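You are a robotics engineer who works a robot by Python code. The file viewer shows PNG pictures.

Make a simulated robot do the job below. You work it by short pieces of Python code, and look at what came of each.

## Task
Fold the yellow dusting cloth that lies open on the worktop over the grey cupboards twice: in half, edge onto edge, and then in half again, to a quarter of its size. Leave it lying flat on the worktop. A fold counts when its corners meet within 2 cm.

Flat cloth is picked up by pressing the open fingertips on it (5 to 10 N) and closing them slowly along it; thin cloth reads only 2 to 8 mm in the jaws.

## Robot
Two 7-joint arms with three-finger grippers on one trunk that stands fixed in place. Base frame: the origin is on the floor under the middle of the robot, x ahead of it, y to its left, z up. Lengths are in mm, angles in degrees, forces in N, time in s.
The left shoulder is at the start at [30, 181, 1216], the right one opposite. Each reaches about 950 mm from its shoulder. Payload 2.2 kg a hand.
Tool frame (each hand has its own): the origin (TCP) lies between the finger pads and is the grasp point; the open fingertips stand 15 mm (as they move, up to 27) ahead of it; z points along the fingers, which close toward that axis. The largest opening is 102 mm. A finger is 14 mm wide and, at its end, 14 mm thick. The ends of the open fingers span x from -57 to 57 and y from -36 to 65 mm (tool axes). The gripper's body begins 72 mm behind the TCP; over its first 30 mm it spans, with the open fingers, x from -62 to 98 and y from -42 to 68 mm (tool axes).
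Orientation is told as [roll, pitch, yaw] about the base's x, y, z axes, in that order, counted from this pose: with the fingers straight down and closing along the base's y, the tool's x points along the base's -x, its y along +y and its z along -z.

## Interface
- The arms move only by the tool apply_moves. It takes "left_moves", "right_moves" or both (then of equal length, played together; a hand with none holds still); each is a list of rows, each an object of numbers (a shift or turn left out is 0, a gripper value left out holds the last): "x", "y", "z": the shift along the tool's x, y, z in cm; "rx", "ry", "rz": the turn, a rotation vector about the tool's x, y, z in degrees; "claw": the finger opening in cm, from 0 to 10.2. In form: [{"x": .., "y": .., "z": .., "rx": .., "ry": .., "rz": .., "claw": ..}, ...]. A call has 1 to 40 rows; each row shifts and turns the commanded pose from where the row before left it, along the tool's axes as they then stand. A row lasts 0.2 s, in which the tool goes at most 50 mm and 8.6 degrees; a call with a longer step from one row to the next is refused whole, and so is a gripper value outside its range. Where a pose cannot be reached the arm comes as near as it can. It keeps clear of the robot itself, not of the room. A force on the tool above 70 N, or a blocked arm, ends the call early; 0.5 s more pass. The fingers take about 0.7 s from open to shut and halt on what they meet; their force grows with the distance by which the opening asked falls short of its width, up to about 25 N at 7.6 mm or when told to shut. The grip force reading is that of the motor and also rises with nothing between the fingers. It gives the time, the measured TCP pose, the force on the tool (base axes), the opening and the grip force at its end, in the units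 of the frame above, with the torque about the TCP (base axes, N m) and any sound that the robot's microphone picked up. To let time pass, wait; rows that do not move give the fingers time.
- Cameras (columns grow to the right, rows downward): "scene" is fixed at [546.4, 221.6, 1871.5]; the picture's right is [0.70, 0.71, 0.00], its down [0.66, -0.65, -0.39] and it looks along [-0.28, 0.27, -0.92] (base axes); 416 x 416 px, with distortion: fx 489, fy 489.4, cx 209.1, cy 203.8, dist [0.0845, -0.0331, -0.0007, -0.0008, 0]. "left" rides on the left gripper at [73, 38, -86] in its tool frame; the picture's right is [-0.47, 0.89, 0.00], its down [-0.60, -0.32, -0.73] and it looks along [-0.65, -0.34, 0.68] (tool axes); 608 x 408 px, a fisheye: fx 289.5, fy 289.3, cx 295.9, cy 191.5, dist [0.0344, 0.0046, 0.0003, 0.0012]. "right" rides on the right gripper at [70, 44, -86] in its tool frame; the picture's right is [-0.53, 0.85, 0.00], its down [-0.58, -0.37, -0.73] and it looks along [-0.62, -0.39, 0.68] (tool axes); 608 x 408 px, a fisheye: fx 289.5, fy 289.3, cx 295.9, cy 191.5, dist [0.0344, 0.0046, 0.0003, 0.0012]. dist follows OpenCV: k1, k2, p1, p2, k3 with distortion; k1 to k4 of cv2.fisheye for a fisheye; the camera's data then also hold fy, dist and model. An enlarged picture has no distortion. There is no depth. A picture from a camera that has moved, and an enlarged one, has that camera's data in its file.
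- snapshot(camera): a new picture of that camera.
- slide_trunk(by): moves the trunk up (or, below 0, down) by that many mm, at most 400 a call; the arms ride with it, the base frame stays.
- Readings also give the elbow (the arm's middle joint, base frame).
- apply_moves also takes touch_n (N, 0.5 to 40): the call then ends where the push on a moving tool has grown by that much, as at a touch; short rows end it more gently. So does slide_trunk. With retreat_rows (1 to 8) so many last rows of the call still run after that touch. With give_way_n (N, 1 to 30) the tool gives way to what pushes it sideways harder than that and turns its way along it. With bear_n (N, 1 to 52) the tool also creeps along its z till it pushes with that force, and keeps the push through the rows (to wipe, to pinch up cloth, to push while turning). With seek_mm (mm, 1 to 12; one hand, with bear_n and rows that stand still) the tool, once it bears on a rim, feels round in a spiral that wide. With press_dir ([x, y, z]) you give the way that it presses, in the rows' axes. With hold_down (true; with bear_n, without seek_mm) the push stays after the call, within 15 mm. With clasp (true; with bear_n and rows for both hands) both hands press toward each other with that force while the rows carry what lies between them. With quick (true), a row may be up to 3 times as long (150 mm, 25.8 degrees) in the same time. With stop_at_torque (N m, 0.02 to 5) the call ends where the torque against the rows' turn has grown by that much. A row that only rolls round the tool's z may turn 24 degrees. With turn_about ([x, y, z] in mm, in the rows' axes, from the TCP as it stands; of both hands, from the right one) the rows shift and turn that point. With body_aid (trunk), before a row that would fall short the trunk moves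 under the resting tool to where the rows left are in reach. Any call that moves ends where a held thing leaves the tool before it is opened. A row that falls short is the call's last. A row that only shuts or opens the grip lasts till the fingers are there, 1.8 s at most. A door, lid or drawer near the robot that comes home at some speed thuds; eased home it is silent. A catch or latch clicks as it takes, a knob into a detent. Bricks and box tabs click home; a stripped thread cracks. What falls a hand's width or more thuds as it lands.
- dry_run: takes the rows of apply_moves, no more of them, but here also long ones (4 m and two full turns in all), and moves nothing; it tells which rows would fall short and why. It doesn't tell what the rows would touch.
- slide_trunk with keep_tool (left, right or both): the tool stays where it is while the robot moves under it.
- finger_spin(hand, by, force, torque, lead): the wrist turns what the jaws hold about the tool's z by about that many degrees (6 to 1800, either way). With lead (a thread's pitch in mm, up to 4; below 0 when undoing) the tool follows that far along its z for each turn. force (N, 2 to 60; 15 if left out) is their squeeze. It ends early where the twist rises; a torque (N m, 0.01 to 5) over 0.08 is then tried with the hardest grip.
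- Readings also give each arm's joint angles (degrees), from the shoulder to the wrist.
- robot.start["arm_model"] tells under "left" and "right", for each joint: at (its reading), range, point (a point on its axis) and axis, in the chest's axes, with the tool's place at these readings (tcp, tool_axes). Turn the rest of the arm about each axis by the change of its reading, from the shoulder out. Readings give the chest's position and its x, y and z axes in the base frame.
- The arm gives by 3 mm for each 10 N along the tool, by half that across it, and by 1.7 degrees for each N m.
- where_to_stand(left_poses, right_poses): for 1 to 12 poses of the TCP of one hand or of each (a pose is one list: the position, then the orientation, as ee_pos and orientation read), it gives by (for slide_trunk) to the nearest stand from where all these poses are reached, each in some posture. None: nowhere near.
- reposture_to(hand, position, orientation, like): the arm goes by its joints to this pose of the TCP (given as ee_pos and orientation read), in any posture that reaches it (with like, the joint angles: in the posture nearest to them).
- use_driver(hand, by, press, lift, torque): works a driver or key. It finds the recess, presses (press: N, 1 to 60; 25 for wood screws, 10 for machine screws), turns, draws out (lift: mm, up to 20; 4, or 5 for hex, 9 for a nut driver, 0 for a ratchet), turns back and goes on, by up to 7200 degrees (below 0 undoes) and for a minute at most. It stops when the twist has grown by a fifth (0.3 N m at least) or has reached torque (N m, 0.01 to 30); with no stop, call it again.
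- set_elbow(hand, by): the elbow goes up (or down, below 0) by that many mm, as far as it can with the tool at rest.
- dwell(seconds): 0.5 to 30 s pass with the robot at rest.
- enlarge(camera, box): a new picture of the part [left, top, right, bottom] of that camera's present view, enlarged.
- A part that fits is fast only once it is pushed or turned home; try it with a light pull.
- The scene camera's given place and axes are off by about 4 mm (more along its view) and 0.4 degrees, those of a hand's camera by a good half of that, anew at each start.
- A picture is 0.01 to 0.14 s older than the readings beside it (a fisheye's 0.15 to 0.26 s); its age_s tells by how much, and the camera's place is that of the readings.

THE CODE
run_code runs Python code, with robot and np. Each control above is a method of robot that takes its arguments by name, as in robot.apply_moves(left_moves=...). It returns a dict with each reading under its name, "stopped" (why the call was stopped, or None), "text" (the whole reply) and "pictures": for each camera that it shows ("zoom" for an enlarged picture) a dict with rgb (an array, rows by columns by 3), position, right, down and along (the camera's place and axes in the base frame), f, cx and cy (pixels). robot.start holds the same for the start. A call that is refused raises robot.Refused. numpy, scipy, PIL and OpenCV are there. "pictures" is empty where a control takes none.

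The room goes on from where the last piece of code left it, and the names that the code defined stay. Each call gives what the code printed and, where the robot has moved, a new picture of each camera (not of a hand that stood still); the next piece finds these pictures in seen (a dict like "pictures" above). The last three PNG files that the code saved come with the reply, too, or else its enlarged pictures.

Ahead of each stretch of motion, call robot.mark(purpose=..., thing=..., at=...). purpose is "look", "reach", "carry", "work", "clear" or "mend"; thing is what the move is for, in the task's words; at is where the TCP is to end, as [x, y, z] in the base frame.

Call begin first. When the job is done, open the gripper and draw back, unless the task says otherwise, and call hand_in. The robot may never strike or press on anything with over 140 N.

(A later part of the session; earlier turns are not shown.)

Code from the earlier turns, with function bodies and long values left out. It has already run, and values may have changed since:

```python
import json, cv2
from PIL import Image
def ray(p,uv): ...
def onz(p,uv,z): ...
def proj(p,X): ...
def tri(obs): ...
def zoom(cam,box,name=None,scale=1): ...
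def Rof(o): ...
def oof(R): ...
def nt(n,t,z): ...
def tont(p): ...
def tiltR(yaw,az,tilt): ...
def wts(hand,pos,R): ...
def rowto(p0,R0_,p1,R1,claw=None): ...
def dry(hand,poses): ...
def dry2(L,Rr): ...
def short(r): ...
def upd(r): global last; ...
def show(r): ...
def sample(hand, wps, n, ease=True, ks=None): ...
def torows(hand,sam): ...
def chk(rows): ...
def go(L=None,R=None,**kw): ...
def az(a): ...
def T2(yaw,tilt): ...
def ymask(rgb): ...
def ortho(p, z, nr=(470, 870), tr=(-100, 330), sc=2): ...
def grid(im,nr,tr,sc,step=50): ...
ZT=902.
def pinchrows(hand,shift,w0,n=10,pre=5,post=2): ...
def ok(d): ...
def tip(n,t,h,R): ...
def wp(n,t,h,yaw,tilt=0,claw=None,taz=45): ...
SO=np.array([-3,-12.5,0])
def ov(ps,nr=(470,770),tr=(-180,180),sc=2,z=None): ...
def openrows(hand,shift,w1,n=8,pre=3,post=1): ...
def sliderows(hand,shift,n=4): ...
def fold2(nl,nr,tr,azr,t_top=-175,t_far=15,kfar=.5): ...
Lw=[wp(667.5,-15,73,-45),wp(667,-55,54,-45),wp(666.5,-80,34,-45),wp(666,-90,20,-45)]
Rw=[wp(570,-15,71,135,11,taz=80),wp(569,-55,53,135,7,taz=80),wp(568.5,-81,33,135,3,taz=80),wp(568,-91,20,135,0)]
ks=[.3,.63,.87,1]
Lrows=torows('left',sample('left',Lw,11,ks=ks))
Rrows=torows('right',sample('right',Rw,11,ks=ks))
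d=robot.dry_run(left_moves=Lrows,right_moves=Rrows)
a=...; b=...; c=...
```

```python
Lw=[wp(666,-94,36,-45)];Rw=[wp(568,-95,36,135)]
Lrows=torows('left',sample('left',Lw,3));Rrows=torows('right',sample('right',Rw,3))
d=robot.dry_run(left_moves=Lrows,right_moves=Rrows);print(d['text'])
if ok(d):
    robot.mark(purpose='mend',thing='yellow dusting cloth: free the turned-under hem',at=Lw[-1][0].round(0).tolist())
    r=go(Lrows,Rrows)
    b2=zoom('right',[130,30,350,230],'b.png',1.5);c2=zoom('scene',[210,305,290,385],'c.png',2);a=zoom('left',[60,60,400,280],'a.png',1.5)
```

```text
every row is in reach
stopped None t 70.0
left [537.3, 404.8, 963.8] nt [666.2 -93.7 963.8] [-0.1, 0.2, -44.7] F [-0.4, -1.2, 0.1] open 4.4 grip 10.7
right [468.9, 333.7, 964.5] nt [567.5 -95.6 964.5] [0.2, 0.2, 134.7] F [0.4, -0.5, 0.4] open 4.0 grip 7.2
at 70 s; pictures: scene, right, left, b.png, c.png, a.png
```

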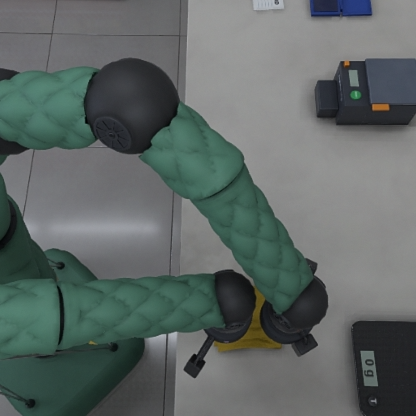

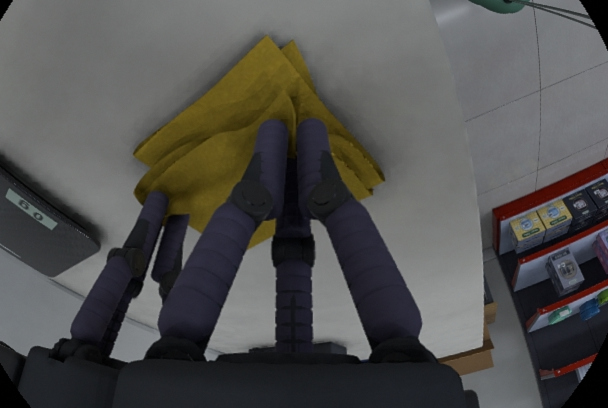

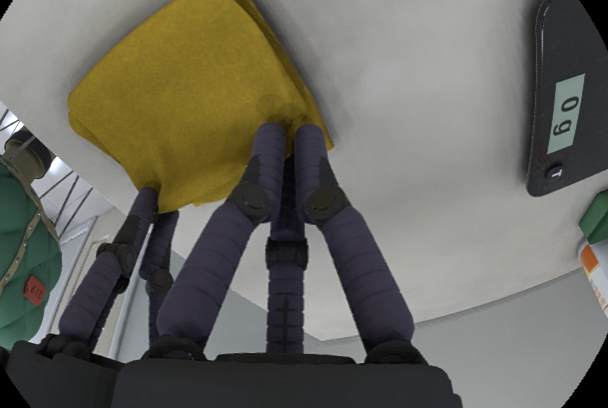

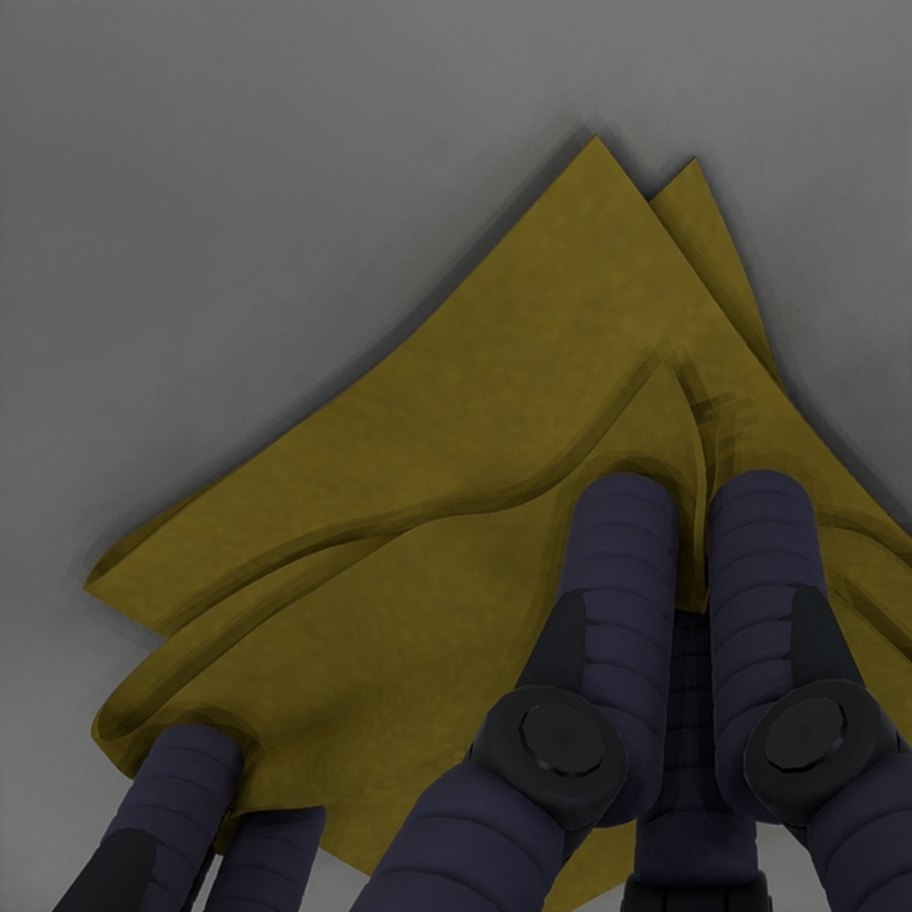

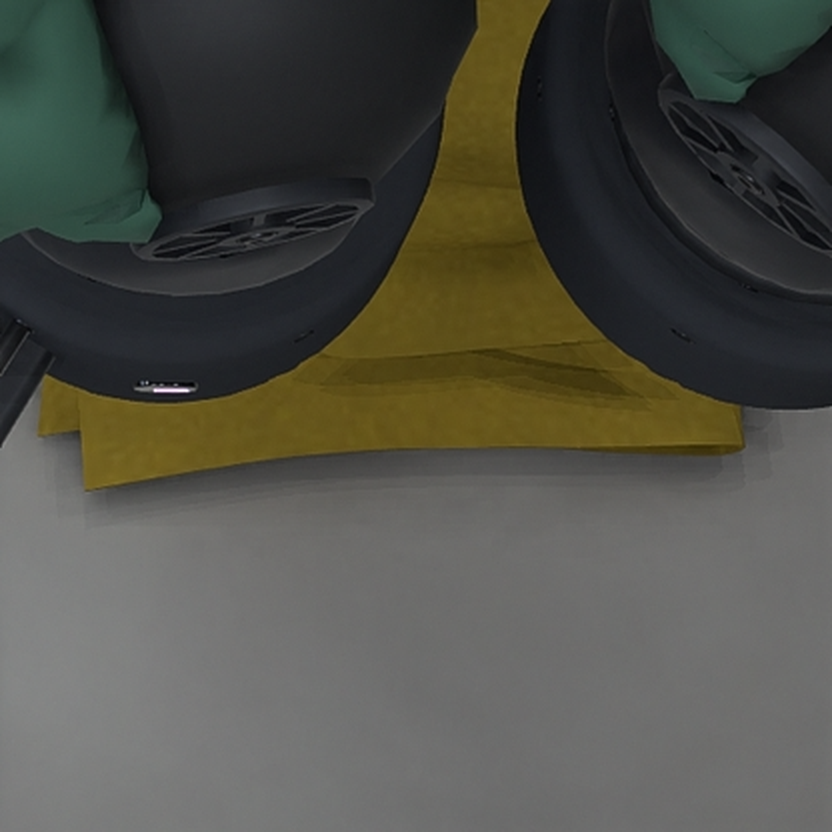

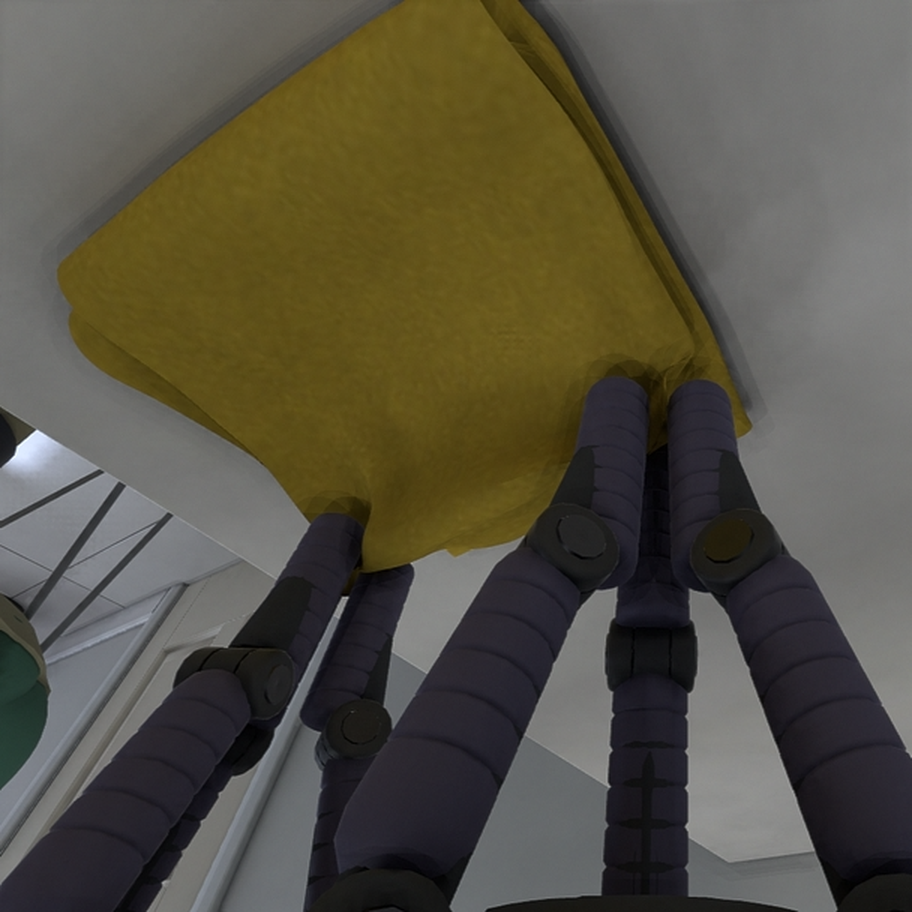

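```python
for zz in (912,918,924,930,936):
    print(zz,'A',tont(onz(b2,np.array([(663,358)])/1.5,zz)).round(1),'B',tont(onz(b2,np.array([(724,408)])/1.5,zz)).round(1))
print('C,D',tont(onz(b2,np.array([(596,134),(695,157)])/1.5,ZT+2)).round(1))
b3=zoom('right',[260,70,330,140],'b.png',1.5)
a3=zoom('left',[130,160,220,250],'a.png',1.5)
```

```text
912 A [[ 564.9 -108.6  912. ]] B [[561.6 -97.2 912. ]]
918 A [[ 563. -111.  918.]] B [[ 559.9 -100.1  918. ]]
924 A [[ 561.2 -113.4  924. ]] B [[ 558.2 -102.9  924. ]]
930 A [[ 559.4 -115.7  930. ]] B [[ 556.6 -105.8  930. ]]
936 A [[ 557.6 -118.1  936. ]] B [[ 554.9 -108.7  936. ]]
C,D [[ 557.4 -135.4  904. ]
 [ 548.  -126.2  904. ]]
at 70 s; pictures: b.png, a.png
```

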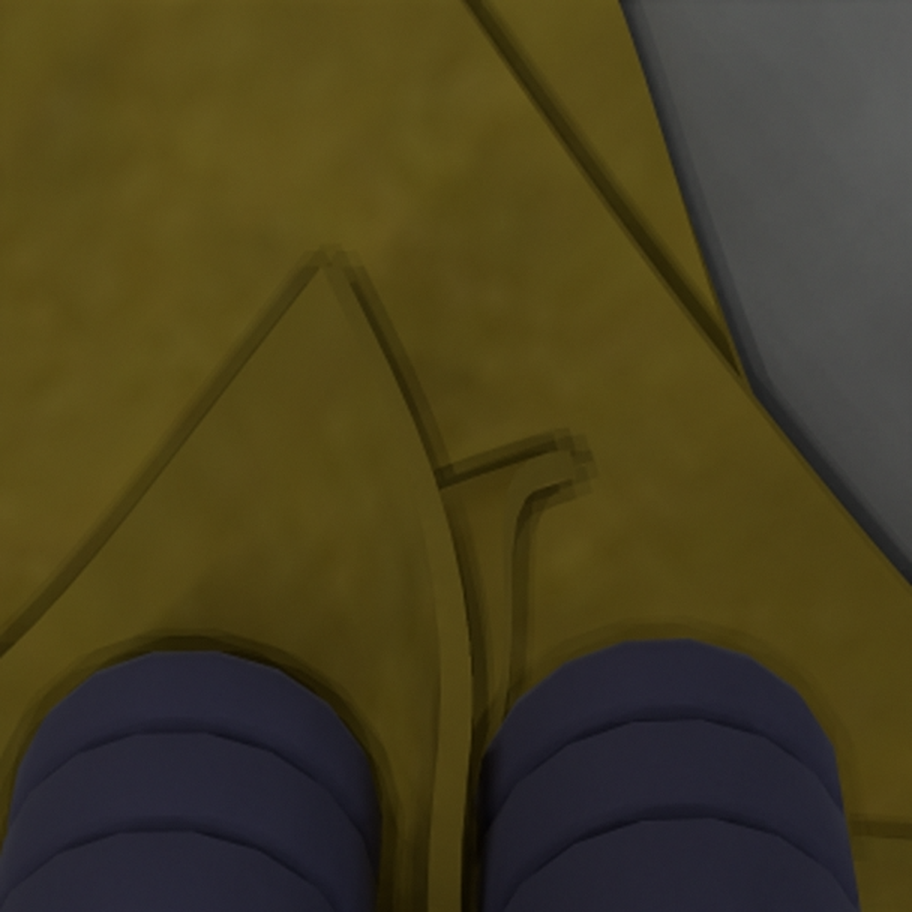

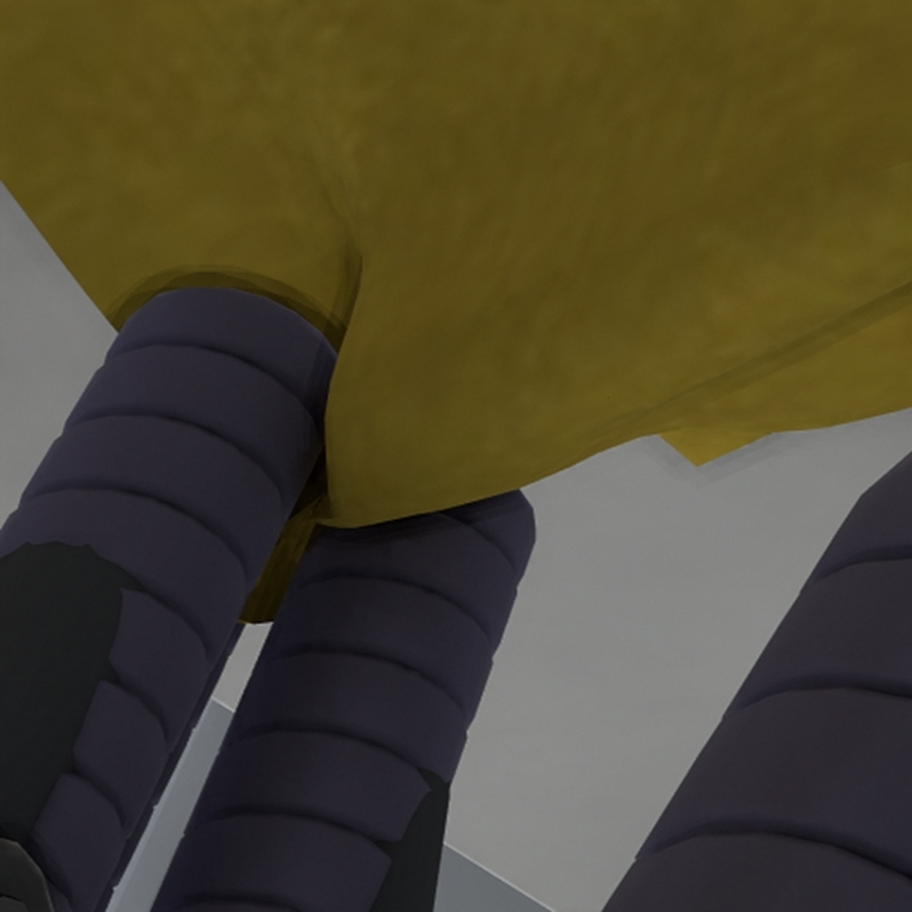

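```python
Lw=[wp(666,-101,28,-45),wp(666,-97,19,-45),wp(666,-88,13,-45),wp(666,-80,9,-45)]
Rw=[wp(568,-103,28,135),wp(568,-99,19,135),wp(568,-89,13,135),wp(568,-80,9,135)]
ks=[.27,.5,.77,1]
Lrows=torows('left',sample('left',Lw,9,ks=ks));Rrows=torows('right',sample('right',Rw,9,ks=ks))
d=robot.dry_run(left_moves=Lrows,right_moves=Rrows);print(d['text'])
if ok(d):
    robot.mark(purpose='work',thing='yellow dusting cloth: second fold, set the held edge down',at=Lw[-1][0].round(0).tolist())
    r=go(Lrows,Rrows)
    b2=zoom('right',[110,30,400,240],'b.png',1.5);c2=zoom('scene',[210,275,300,365],'c.png',2);a=zoom('left',[30,0,400,280],'a.png',1.5)
```

```text
every row is in reach
stopped None t 72.2
left [526.7, 413.1, 936.0] nt [664.5 -80.3 936. ] [0.2, -0.3, -45.3] F [-0.2, -0.9, 0.9] open 4.4 grip 10.7
right [458.2, 345.2, 935.6] nt [568.1 -79.9 935.6] [0.0, -0.4, 135.2] F [0.3, 1.1, 1.1] open 4.0 grip 7.3
at 73 s; pictures: scene, right, left, b.png, c.png, a.png
```

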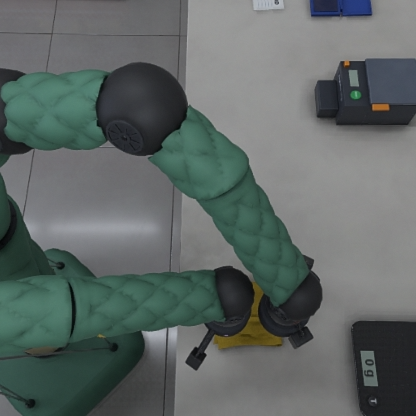

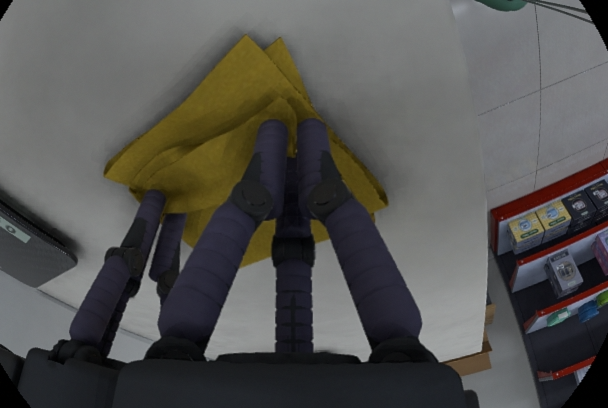

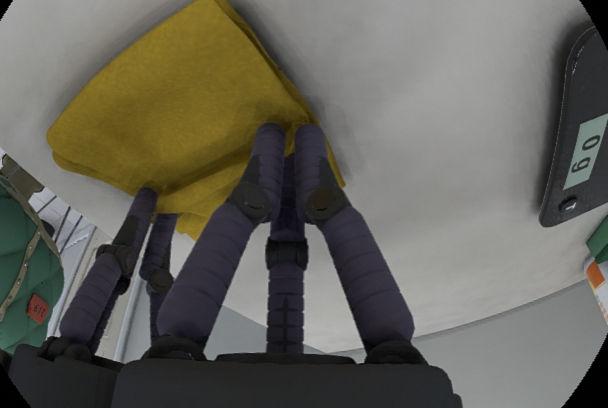

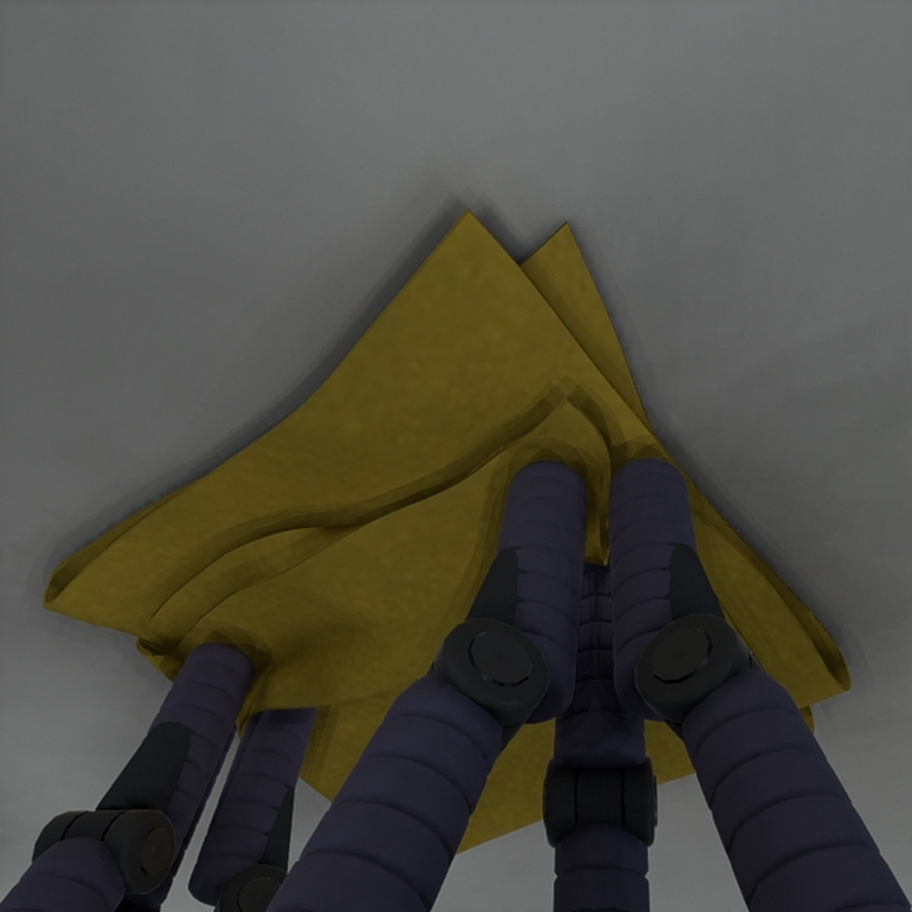

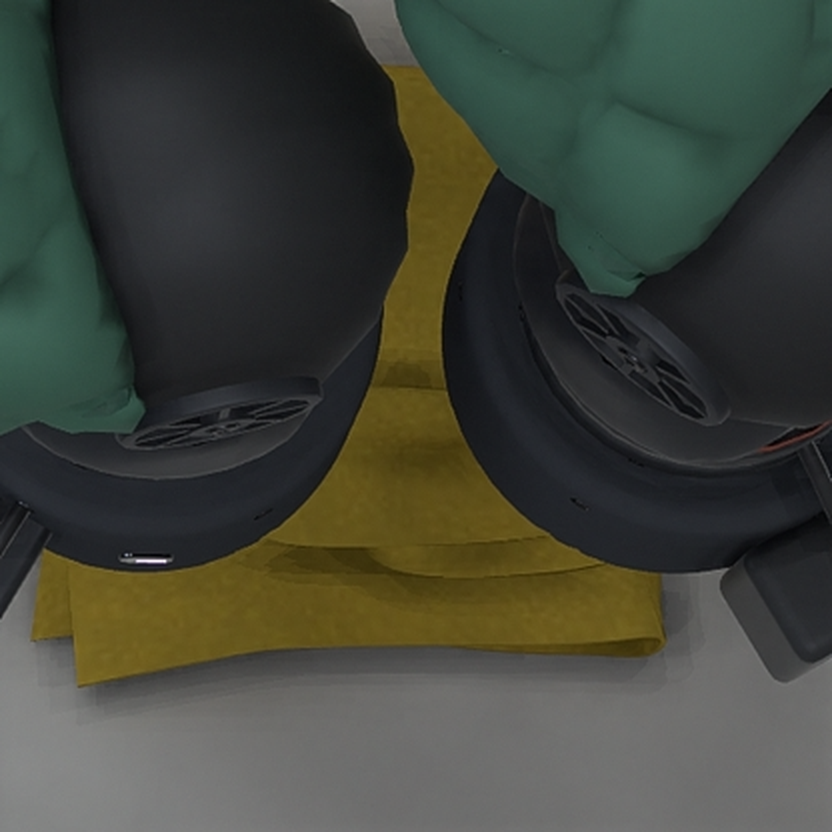

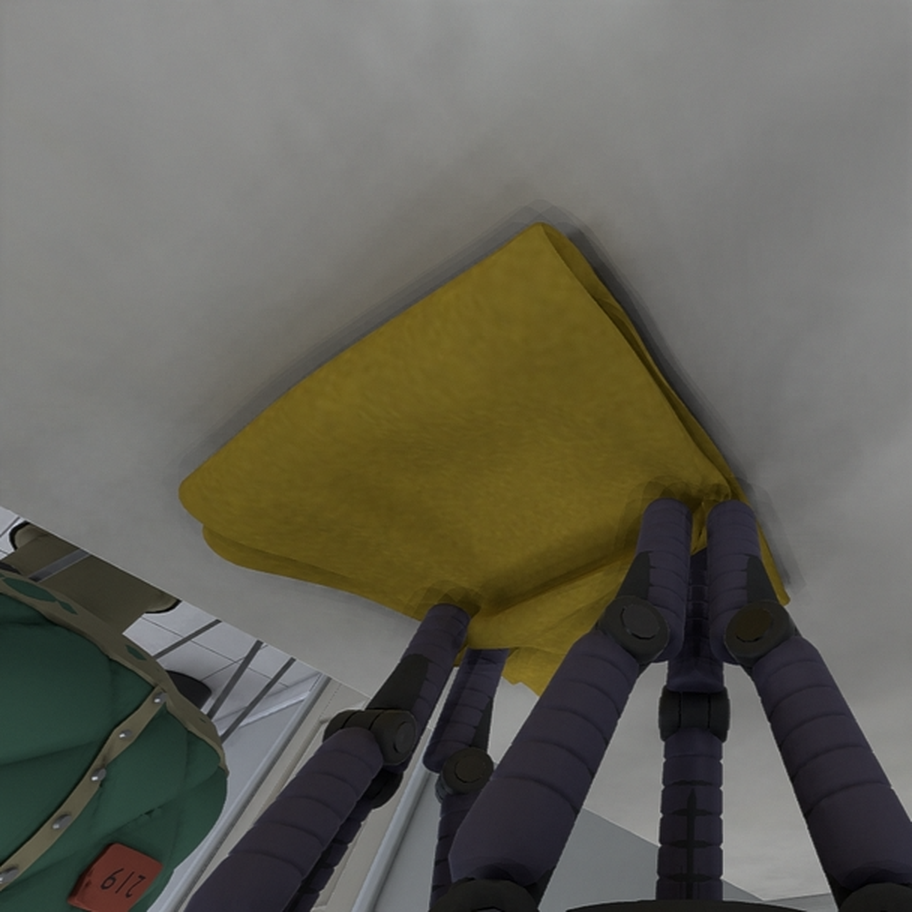

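```python
b3=zoom('right',[245,70,335,160],'b.png',1.5)
b4=zoom('right',[165,85,285,195])
def enh(p,name,scale=1.5):
    g=p['rgb'].astype(np.float32)[...,0]
    g=cv2.GaussianBlur(g,(0,0),1.0)
    m=ymask(p['rgb']);lo,hi=np.percentile(g[m],[0.5,99.5])
    g=np.clip((g-lo)/(hi-lo),0,1)*255
    im=Image.fromarray(g.astype(np.uint8));im.resize((int(im.width*scale),int(im.height*scale)),Image.LANCZOS).save(name)
enh(b4,'a.png')
c3=zoom('scene',[212,305,282,375]);enh(c3,'c.png',2)
print('C,D',tont(onz(b2,np.array([(469,209),(568,221)])/1.5,ZT+2)).round(1),'A',tont(onz(b2,np.array([(567,398)])/1.5,ZT+12)).round(1))
print('scene C,D,fold',(tont(onz(c2,np.array([(78,686),(31,640),(665,645),(400,67)])/2,ZT+4))+SO).round(1))
```

```text
C,D [[ 559.9 -132.6  904. ]
 [ 548.9 -123.8  904. ]] A [[ 561.2 -105.5  914. ]]
scene C,D,fold [[ 557.1 -134.7  906. ]
 [ 547.4 -125.6  906. ]
 [ 678.  -125.7  906. ]
 [ 626.8   -5.   906. ]]
at 73 s; pictures: b.png, a.png, c.png
```

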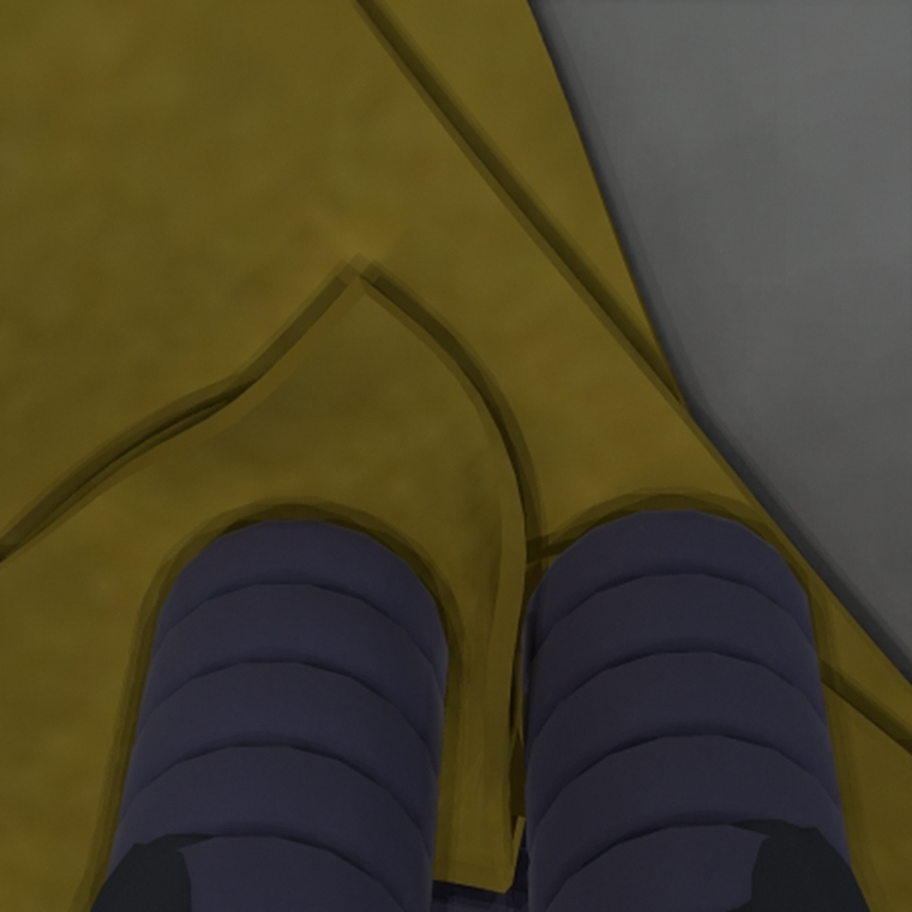

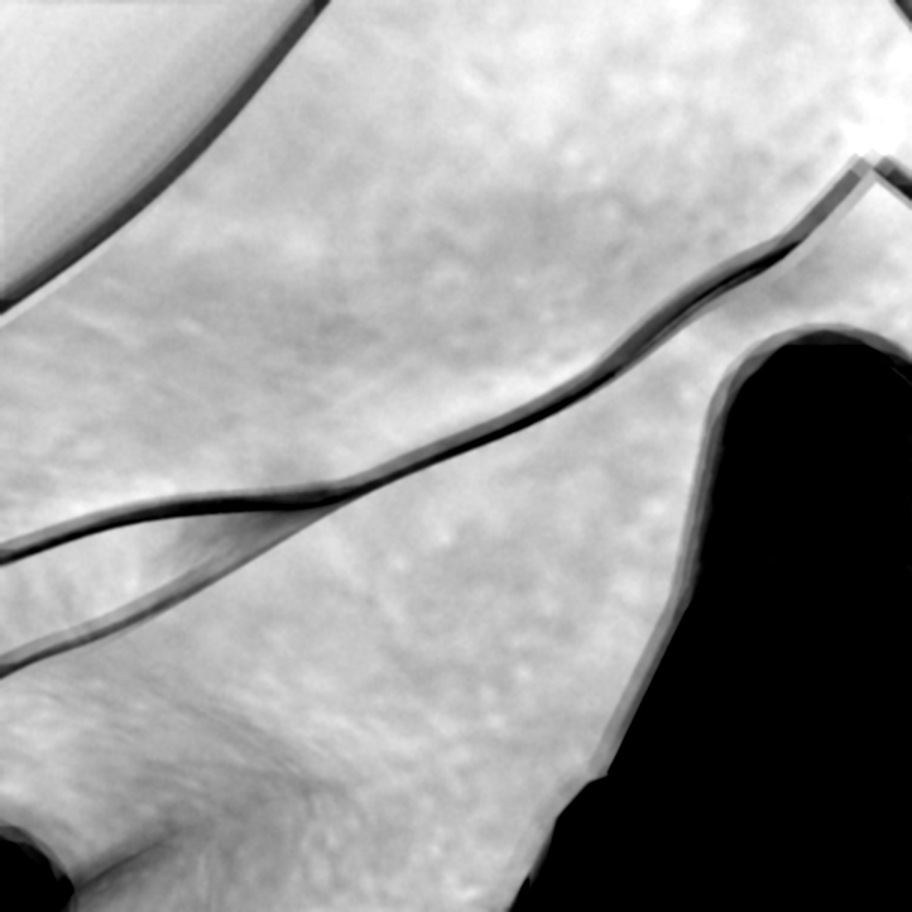

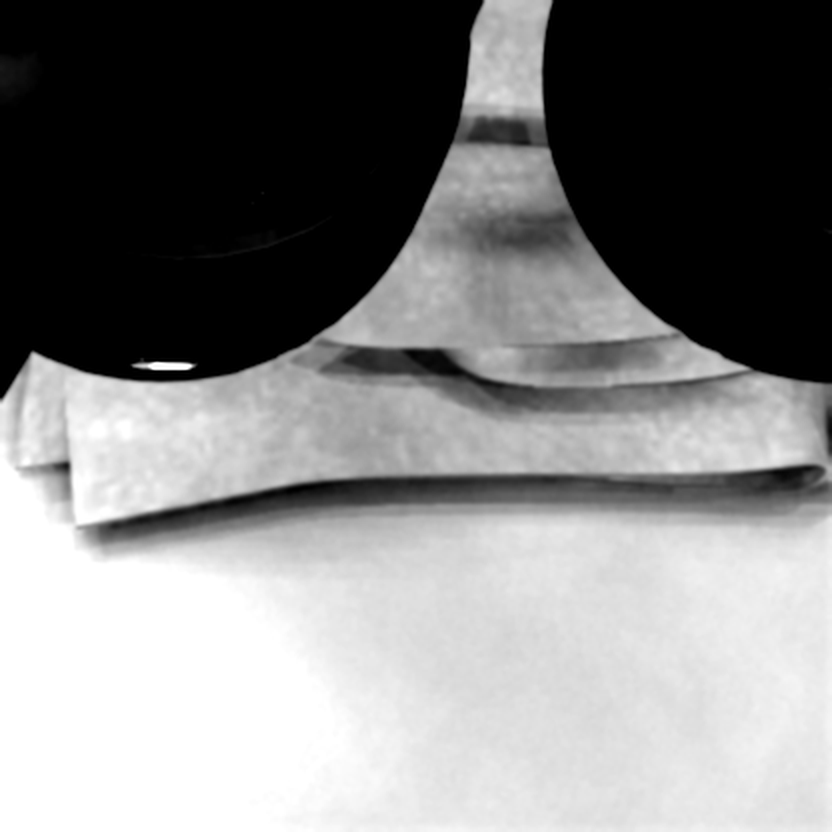

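```python
for taz in (-45,-30,-15):
  for tl in (40,50):
    Rw=[wp(570,-84,24,135,tl*.35,taz=taz),wp(572,-92,34,135,tl,taz=taz),wp(570,-88,14,135,tl,taz=taz),wp(568,-80,9,135,0)]
    print(taz,tl,short(dry('right',[w[:2] for w in Rw])))
```

```text
-45 40 right hand would fall short: row 1, 2 (row 1: the arm would meet the other arm; short by 11.0 mm and 11.0 degrees; another posture of the arm reaches the last pose; with 
-45 50 right hand would fall short: row 1, 2, 3 (row 1: the arm would meet the other arm; short by 12.0 mm and 14.0 degrees; another posture of the arm reaches the last pose; wi
-30 40 OK
-30 50 OK
-15 40 OK
-15 50 OK
at 73 s; pictures: scene
```

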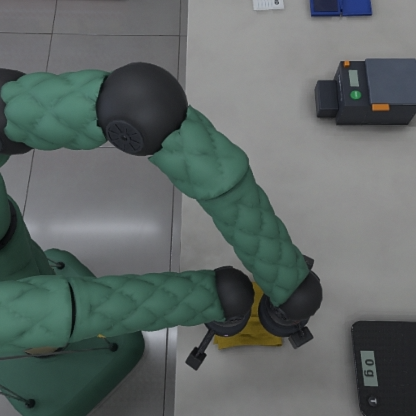

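```python
Rw=[wp(570,-84,25,135,17,taz=-28),wp(572,-91,34,135,50,taz=-30)]
Rrows=torows('right',sample('right',Rw,9,ks=[.35,1]))
print(chk(Rrows));d=robot.dry_run(right_moves=Rrows);print(d['text'])
if ok(d):
    robot.mark(purpose='mend',thing='yellow dusting cloth: turn the curled corner outward',at=Rw[-1][0].round(0).tolist())
    r=go(None,Rrows)
    b3=zoom('right',[225,50,355,180],'b.png',1.5);c2=zoom('scene',[205,280,295,370],'c.png',2);a=zoom('left',[60,100,300,300],'a.png',1.5)
```

```text
(np.float64(7.1), np.float64(6.6))
every row is in reach
stopped None t 74.8
left [526.7, 413.0, 936.1] nt [664.5 -80.4 936.1] [0.2, -0.2, -45.3] F [-0.1, 0.5, 0.2] open 4.4 grip 10.6
right [451.7, 349.2, 951.5] nt [566.3 -72.5 951.5] [-17.5, 47.8, 127.1] F [-0.4, -0.2, 0.1] open 4.0 grip 6.5
at 75 s; pictures: scene, right, b.png, c.png, a.png
```

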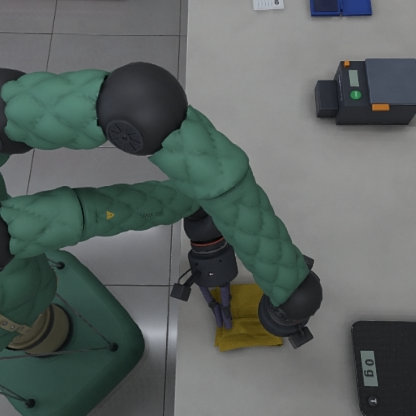

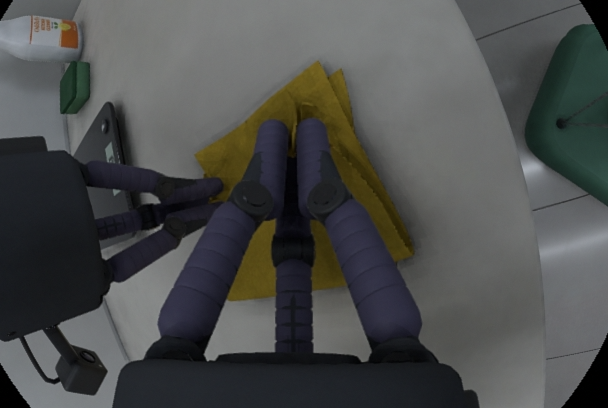

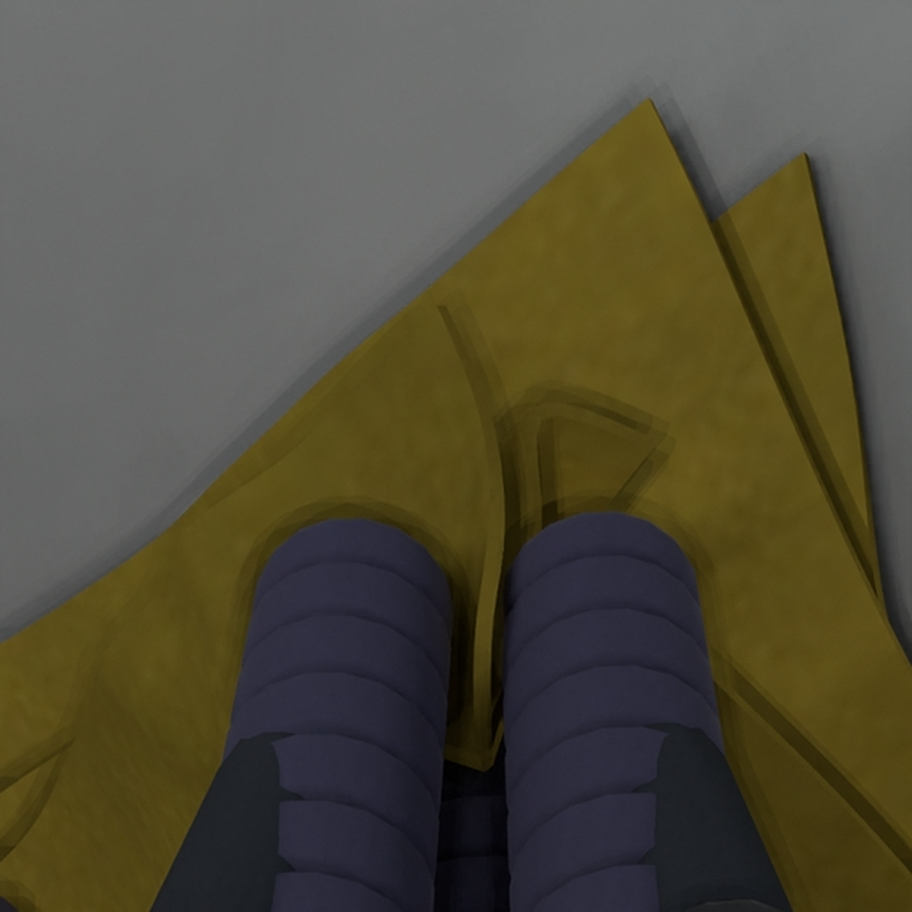

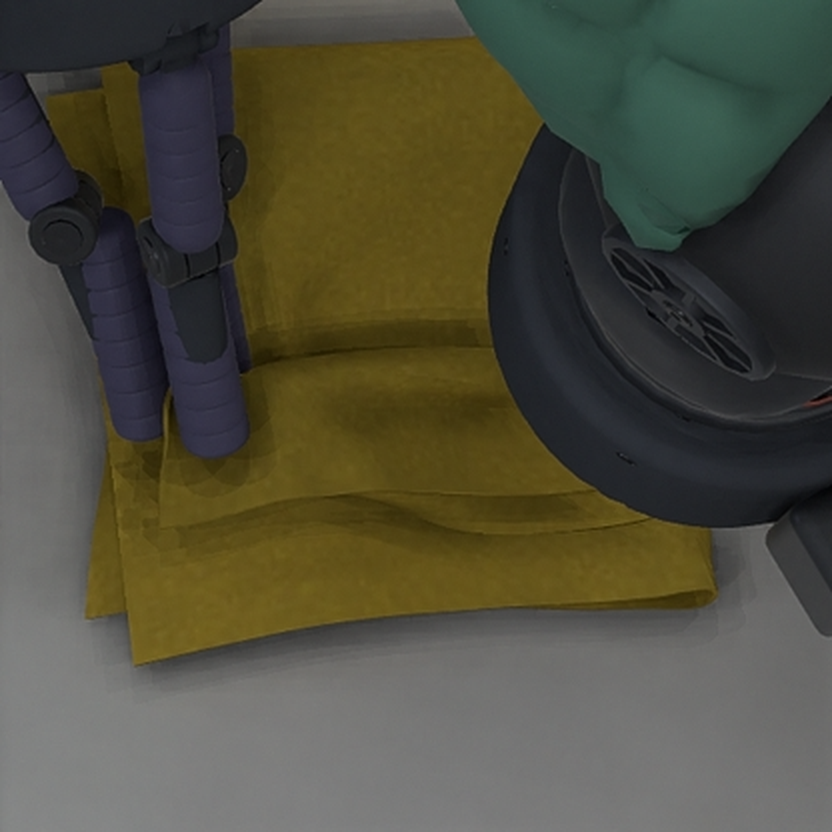

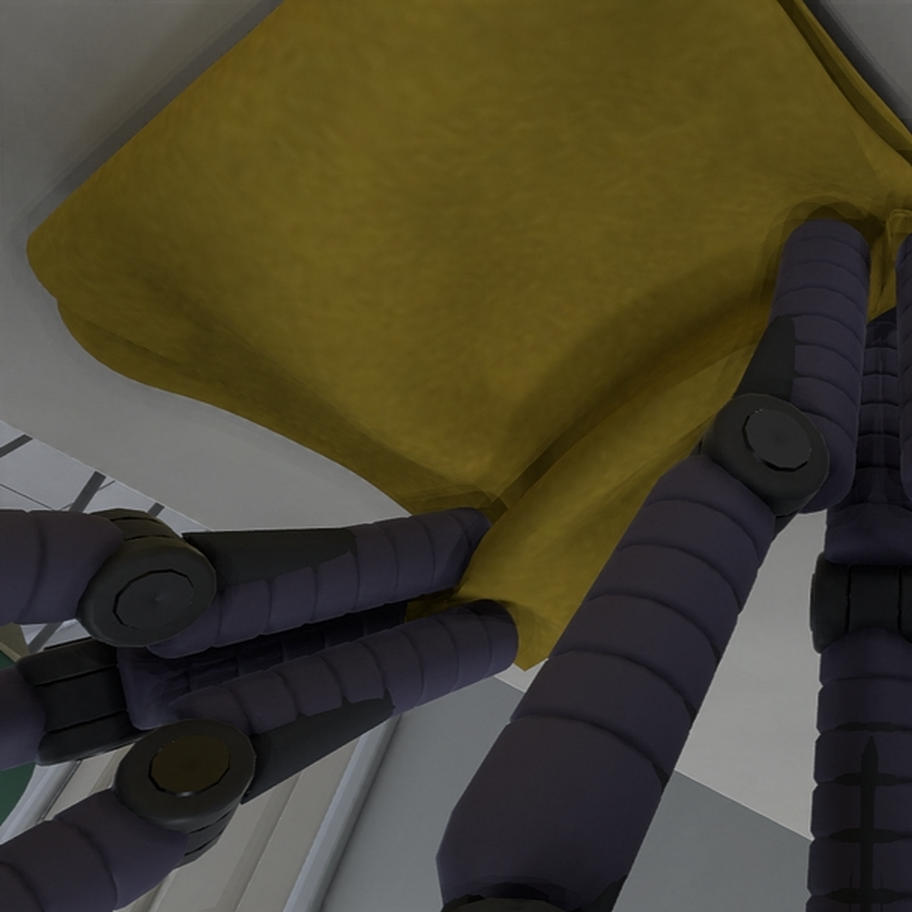

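```python
Rw=[wp(582,-98,23,135,60,taz=-7)]
Rrows=torows('right',sample('right',Rw,5))
print(chk(Rrows));d=robot.dry_run(right_moves=Rrows);print(d['text'])
print(short(dry('right',[Rw[0][:2],wp(568,-80,14,135,60,taz=-7)[:2],wp(568,-80,10,135,30,taz=-7)[:2],wp(568,-80,8,135,0)[:2]])))
if ok(d):
    robot.mark(purpose='mend',thing='yellow dusting cloth: stroke the curled corner open',at=wp(568,-80,14,135,60,taz=-7)[0].round(0).tolist())
    r=go(None,Rrows)
    b3=zoom('right',[225,50,355,180],'b.png',1.5);c2=zoom('scene',[180,270,290,380],'c.png',2);a=zoom('left',[0,60,300,340],'a.png',1.5)
```

```text
(np.float64(4.4), np.float64(6.2))
every row is in reach
OK
stopped None t 76.1
left [526.8, 413.0, 936.1] nt [664.5 -80.5 936.1] [0.2, -0.2, -45.3] F [0.4, -0.3, 0.2] open 4.4 grip 10.2
right [460.2, 345.2, 937.9] nt [569.5 -81.3 937.9] [-46.4, 43.1, 115.8] F [-0.6, 0.0, -0.8] open 4.0 grip 6.8
at 76 s; pictures: scene, right, b.png, c.png, a.png
```

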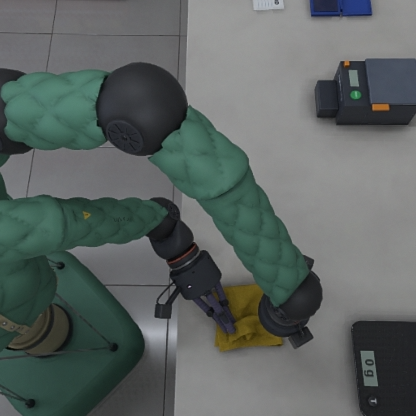

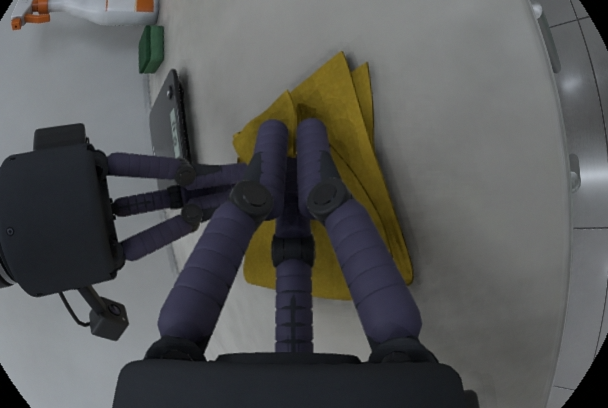

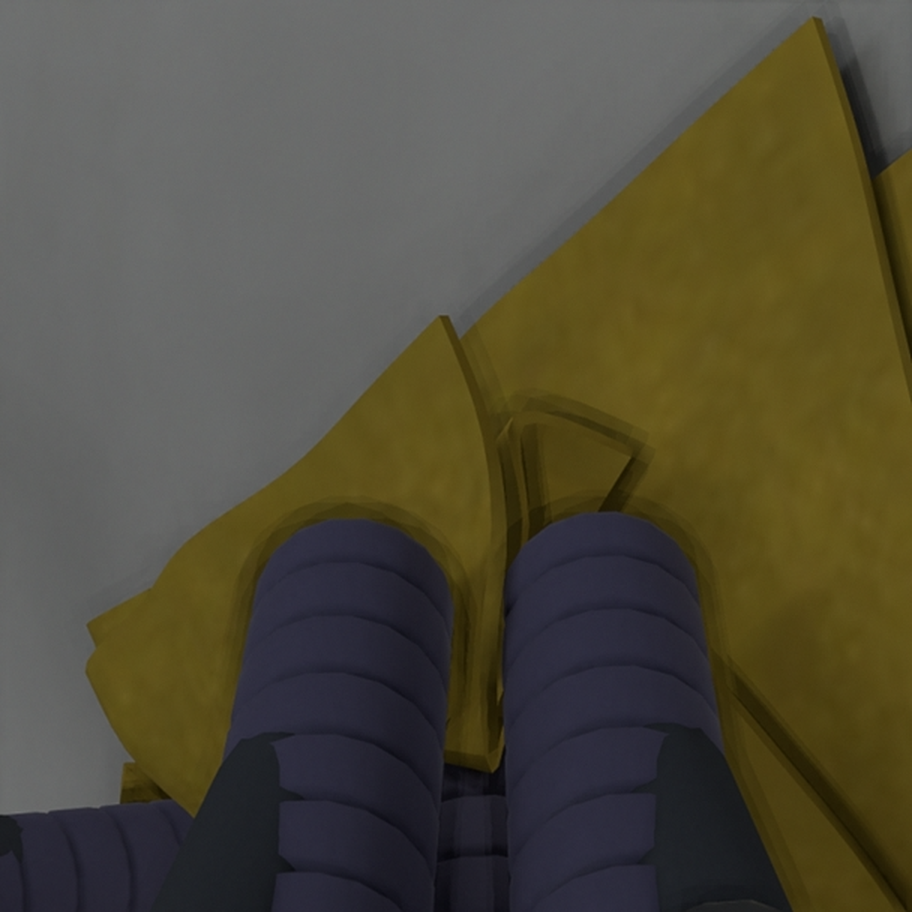

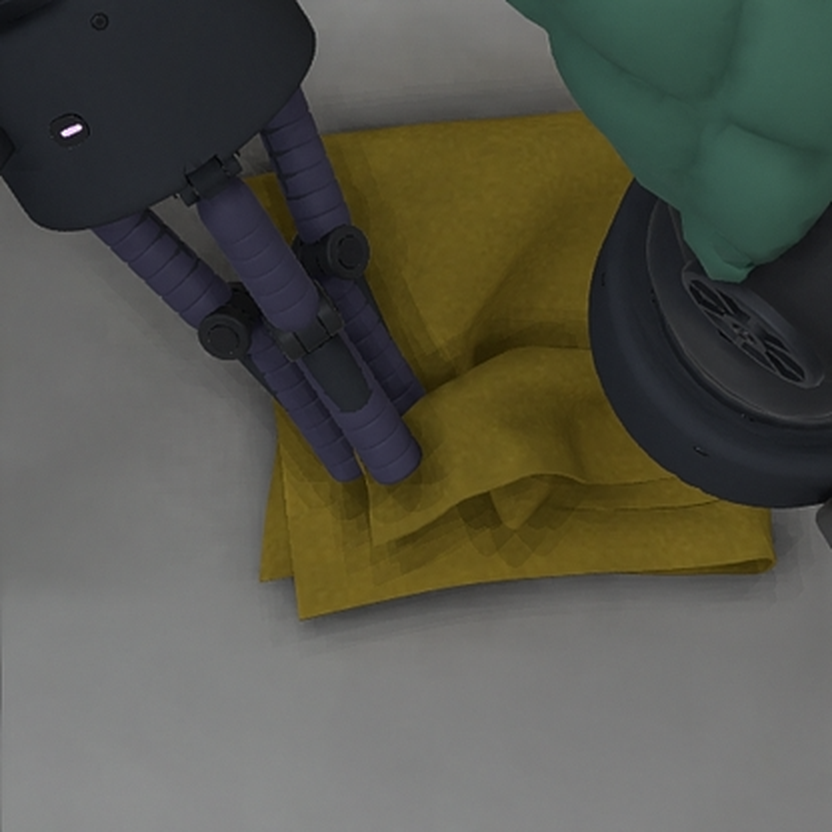

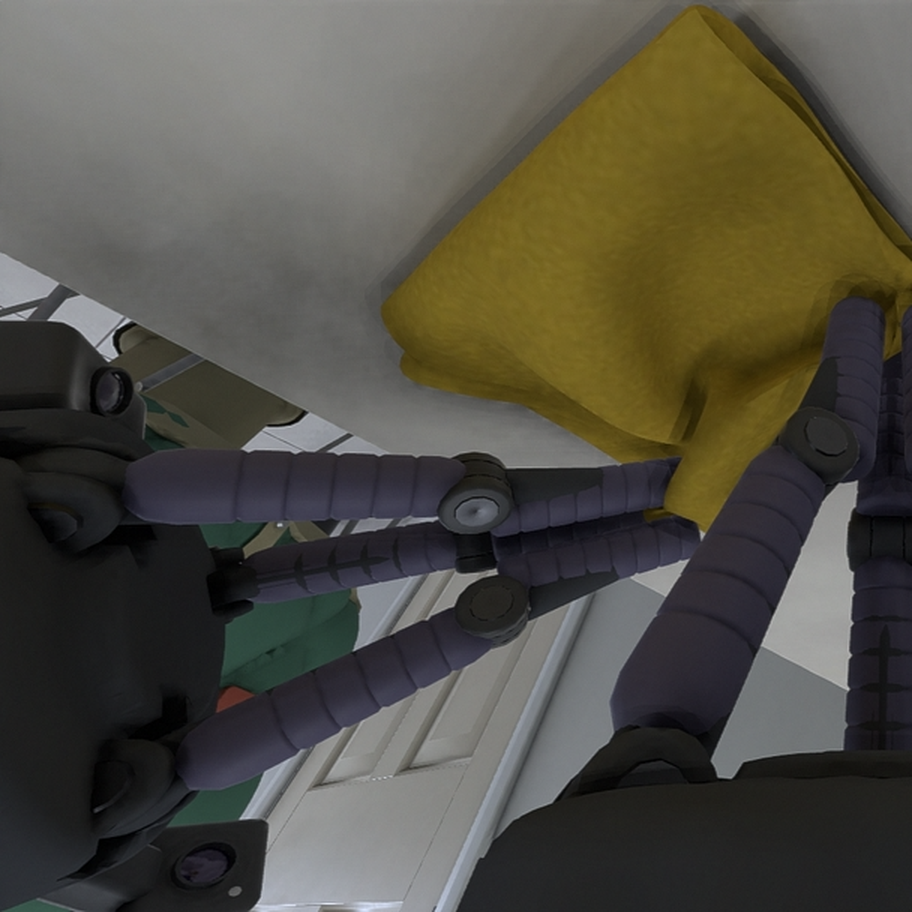

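```python
Rw=[wp(581,-97,18,135,60,taz=-7),wp(575,-89,15,135,60,taz=-7),wp(568,-80,13,135,60,taz=-7)]
Rrows=torows('right',sample('right',Rw,7,ks=[.25,.62,1]))
r=go(None,Rrows,touch_n=3)
b3=zoom('right',[225,50,355,180],'b.png',1.5);c2=zoom('scene',[180,270,290,380],'c.png',2)
```

```text
stopped None t 77.9
left [526.6, 412.9, 936.1] nt [664.3 -80.4 936.1] [0.2, -0.2, -45.3] F [-0.7, -0.2, 0.9] open 4.4 grip 10.2
right [437.3, 347.6, 927.6] nt [555.  -63.4 927.6] [-46.9, 42.9, 115.5] F [0.8, 0.7, 1.1] open 4.0 grip 6.5
at 78 s; pictures: scene, right, b.png, c.png
```

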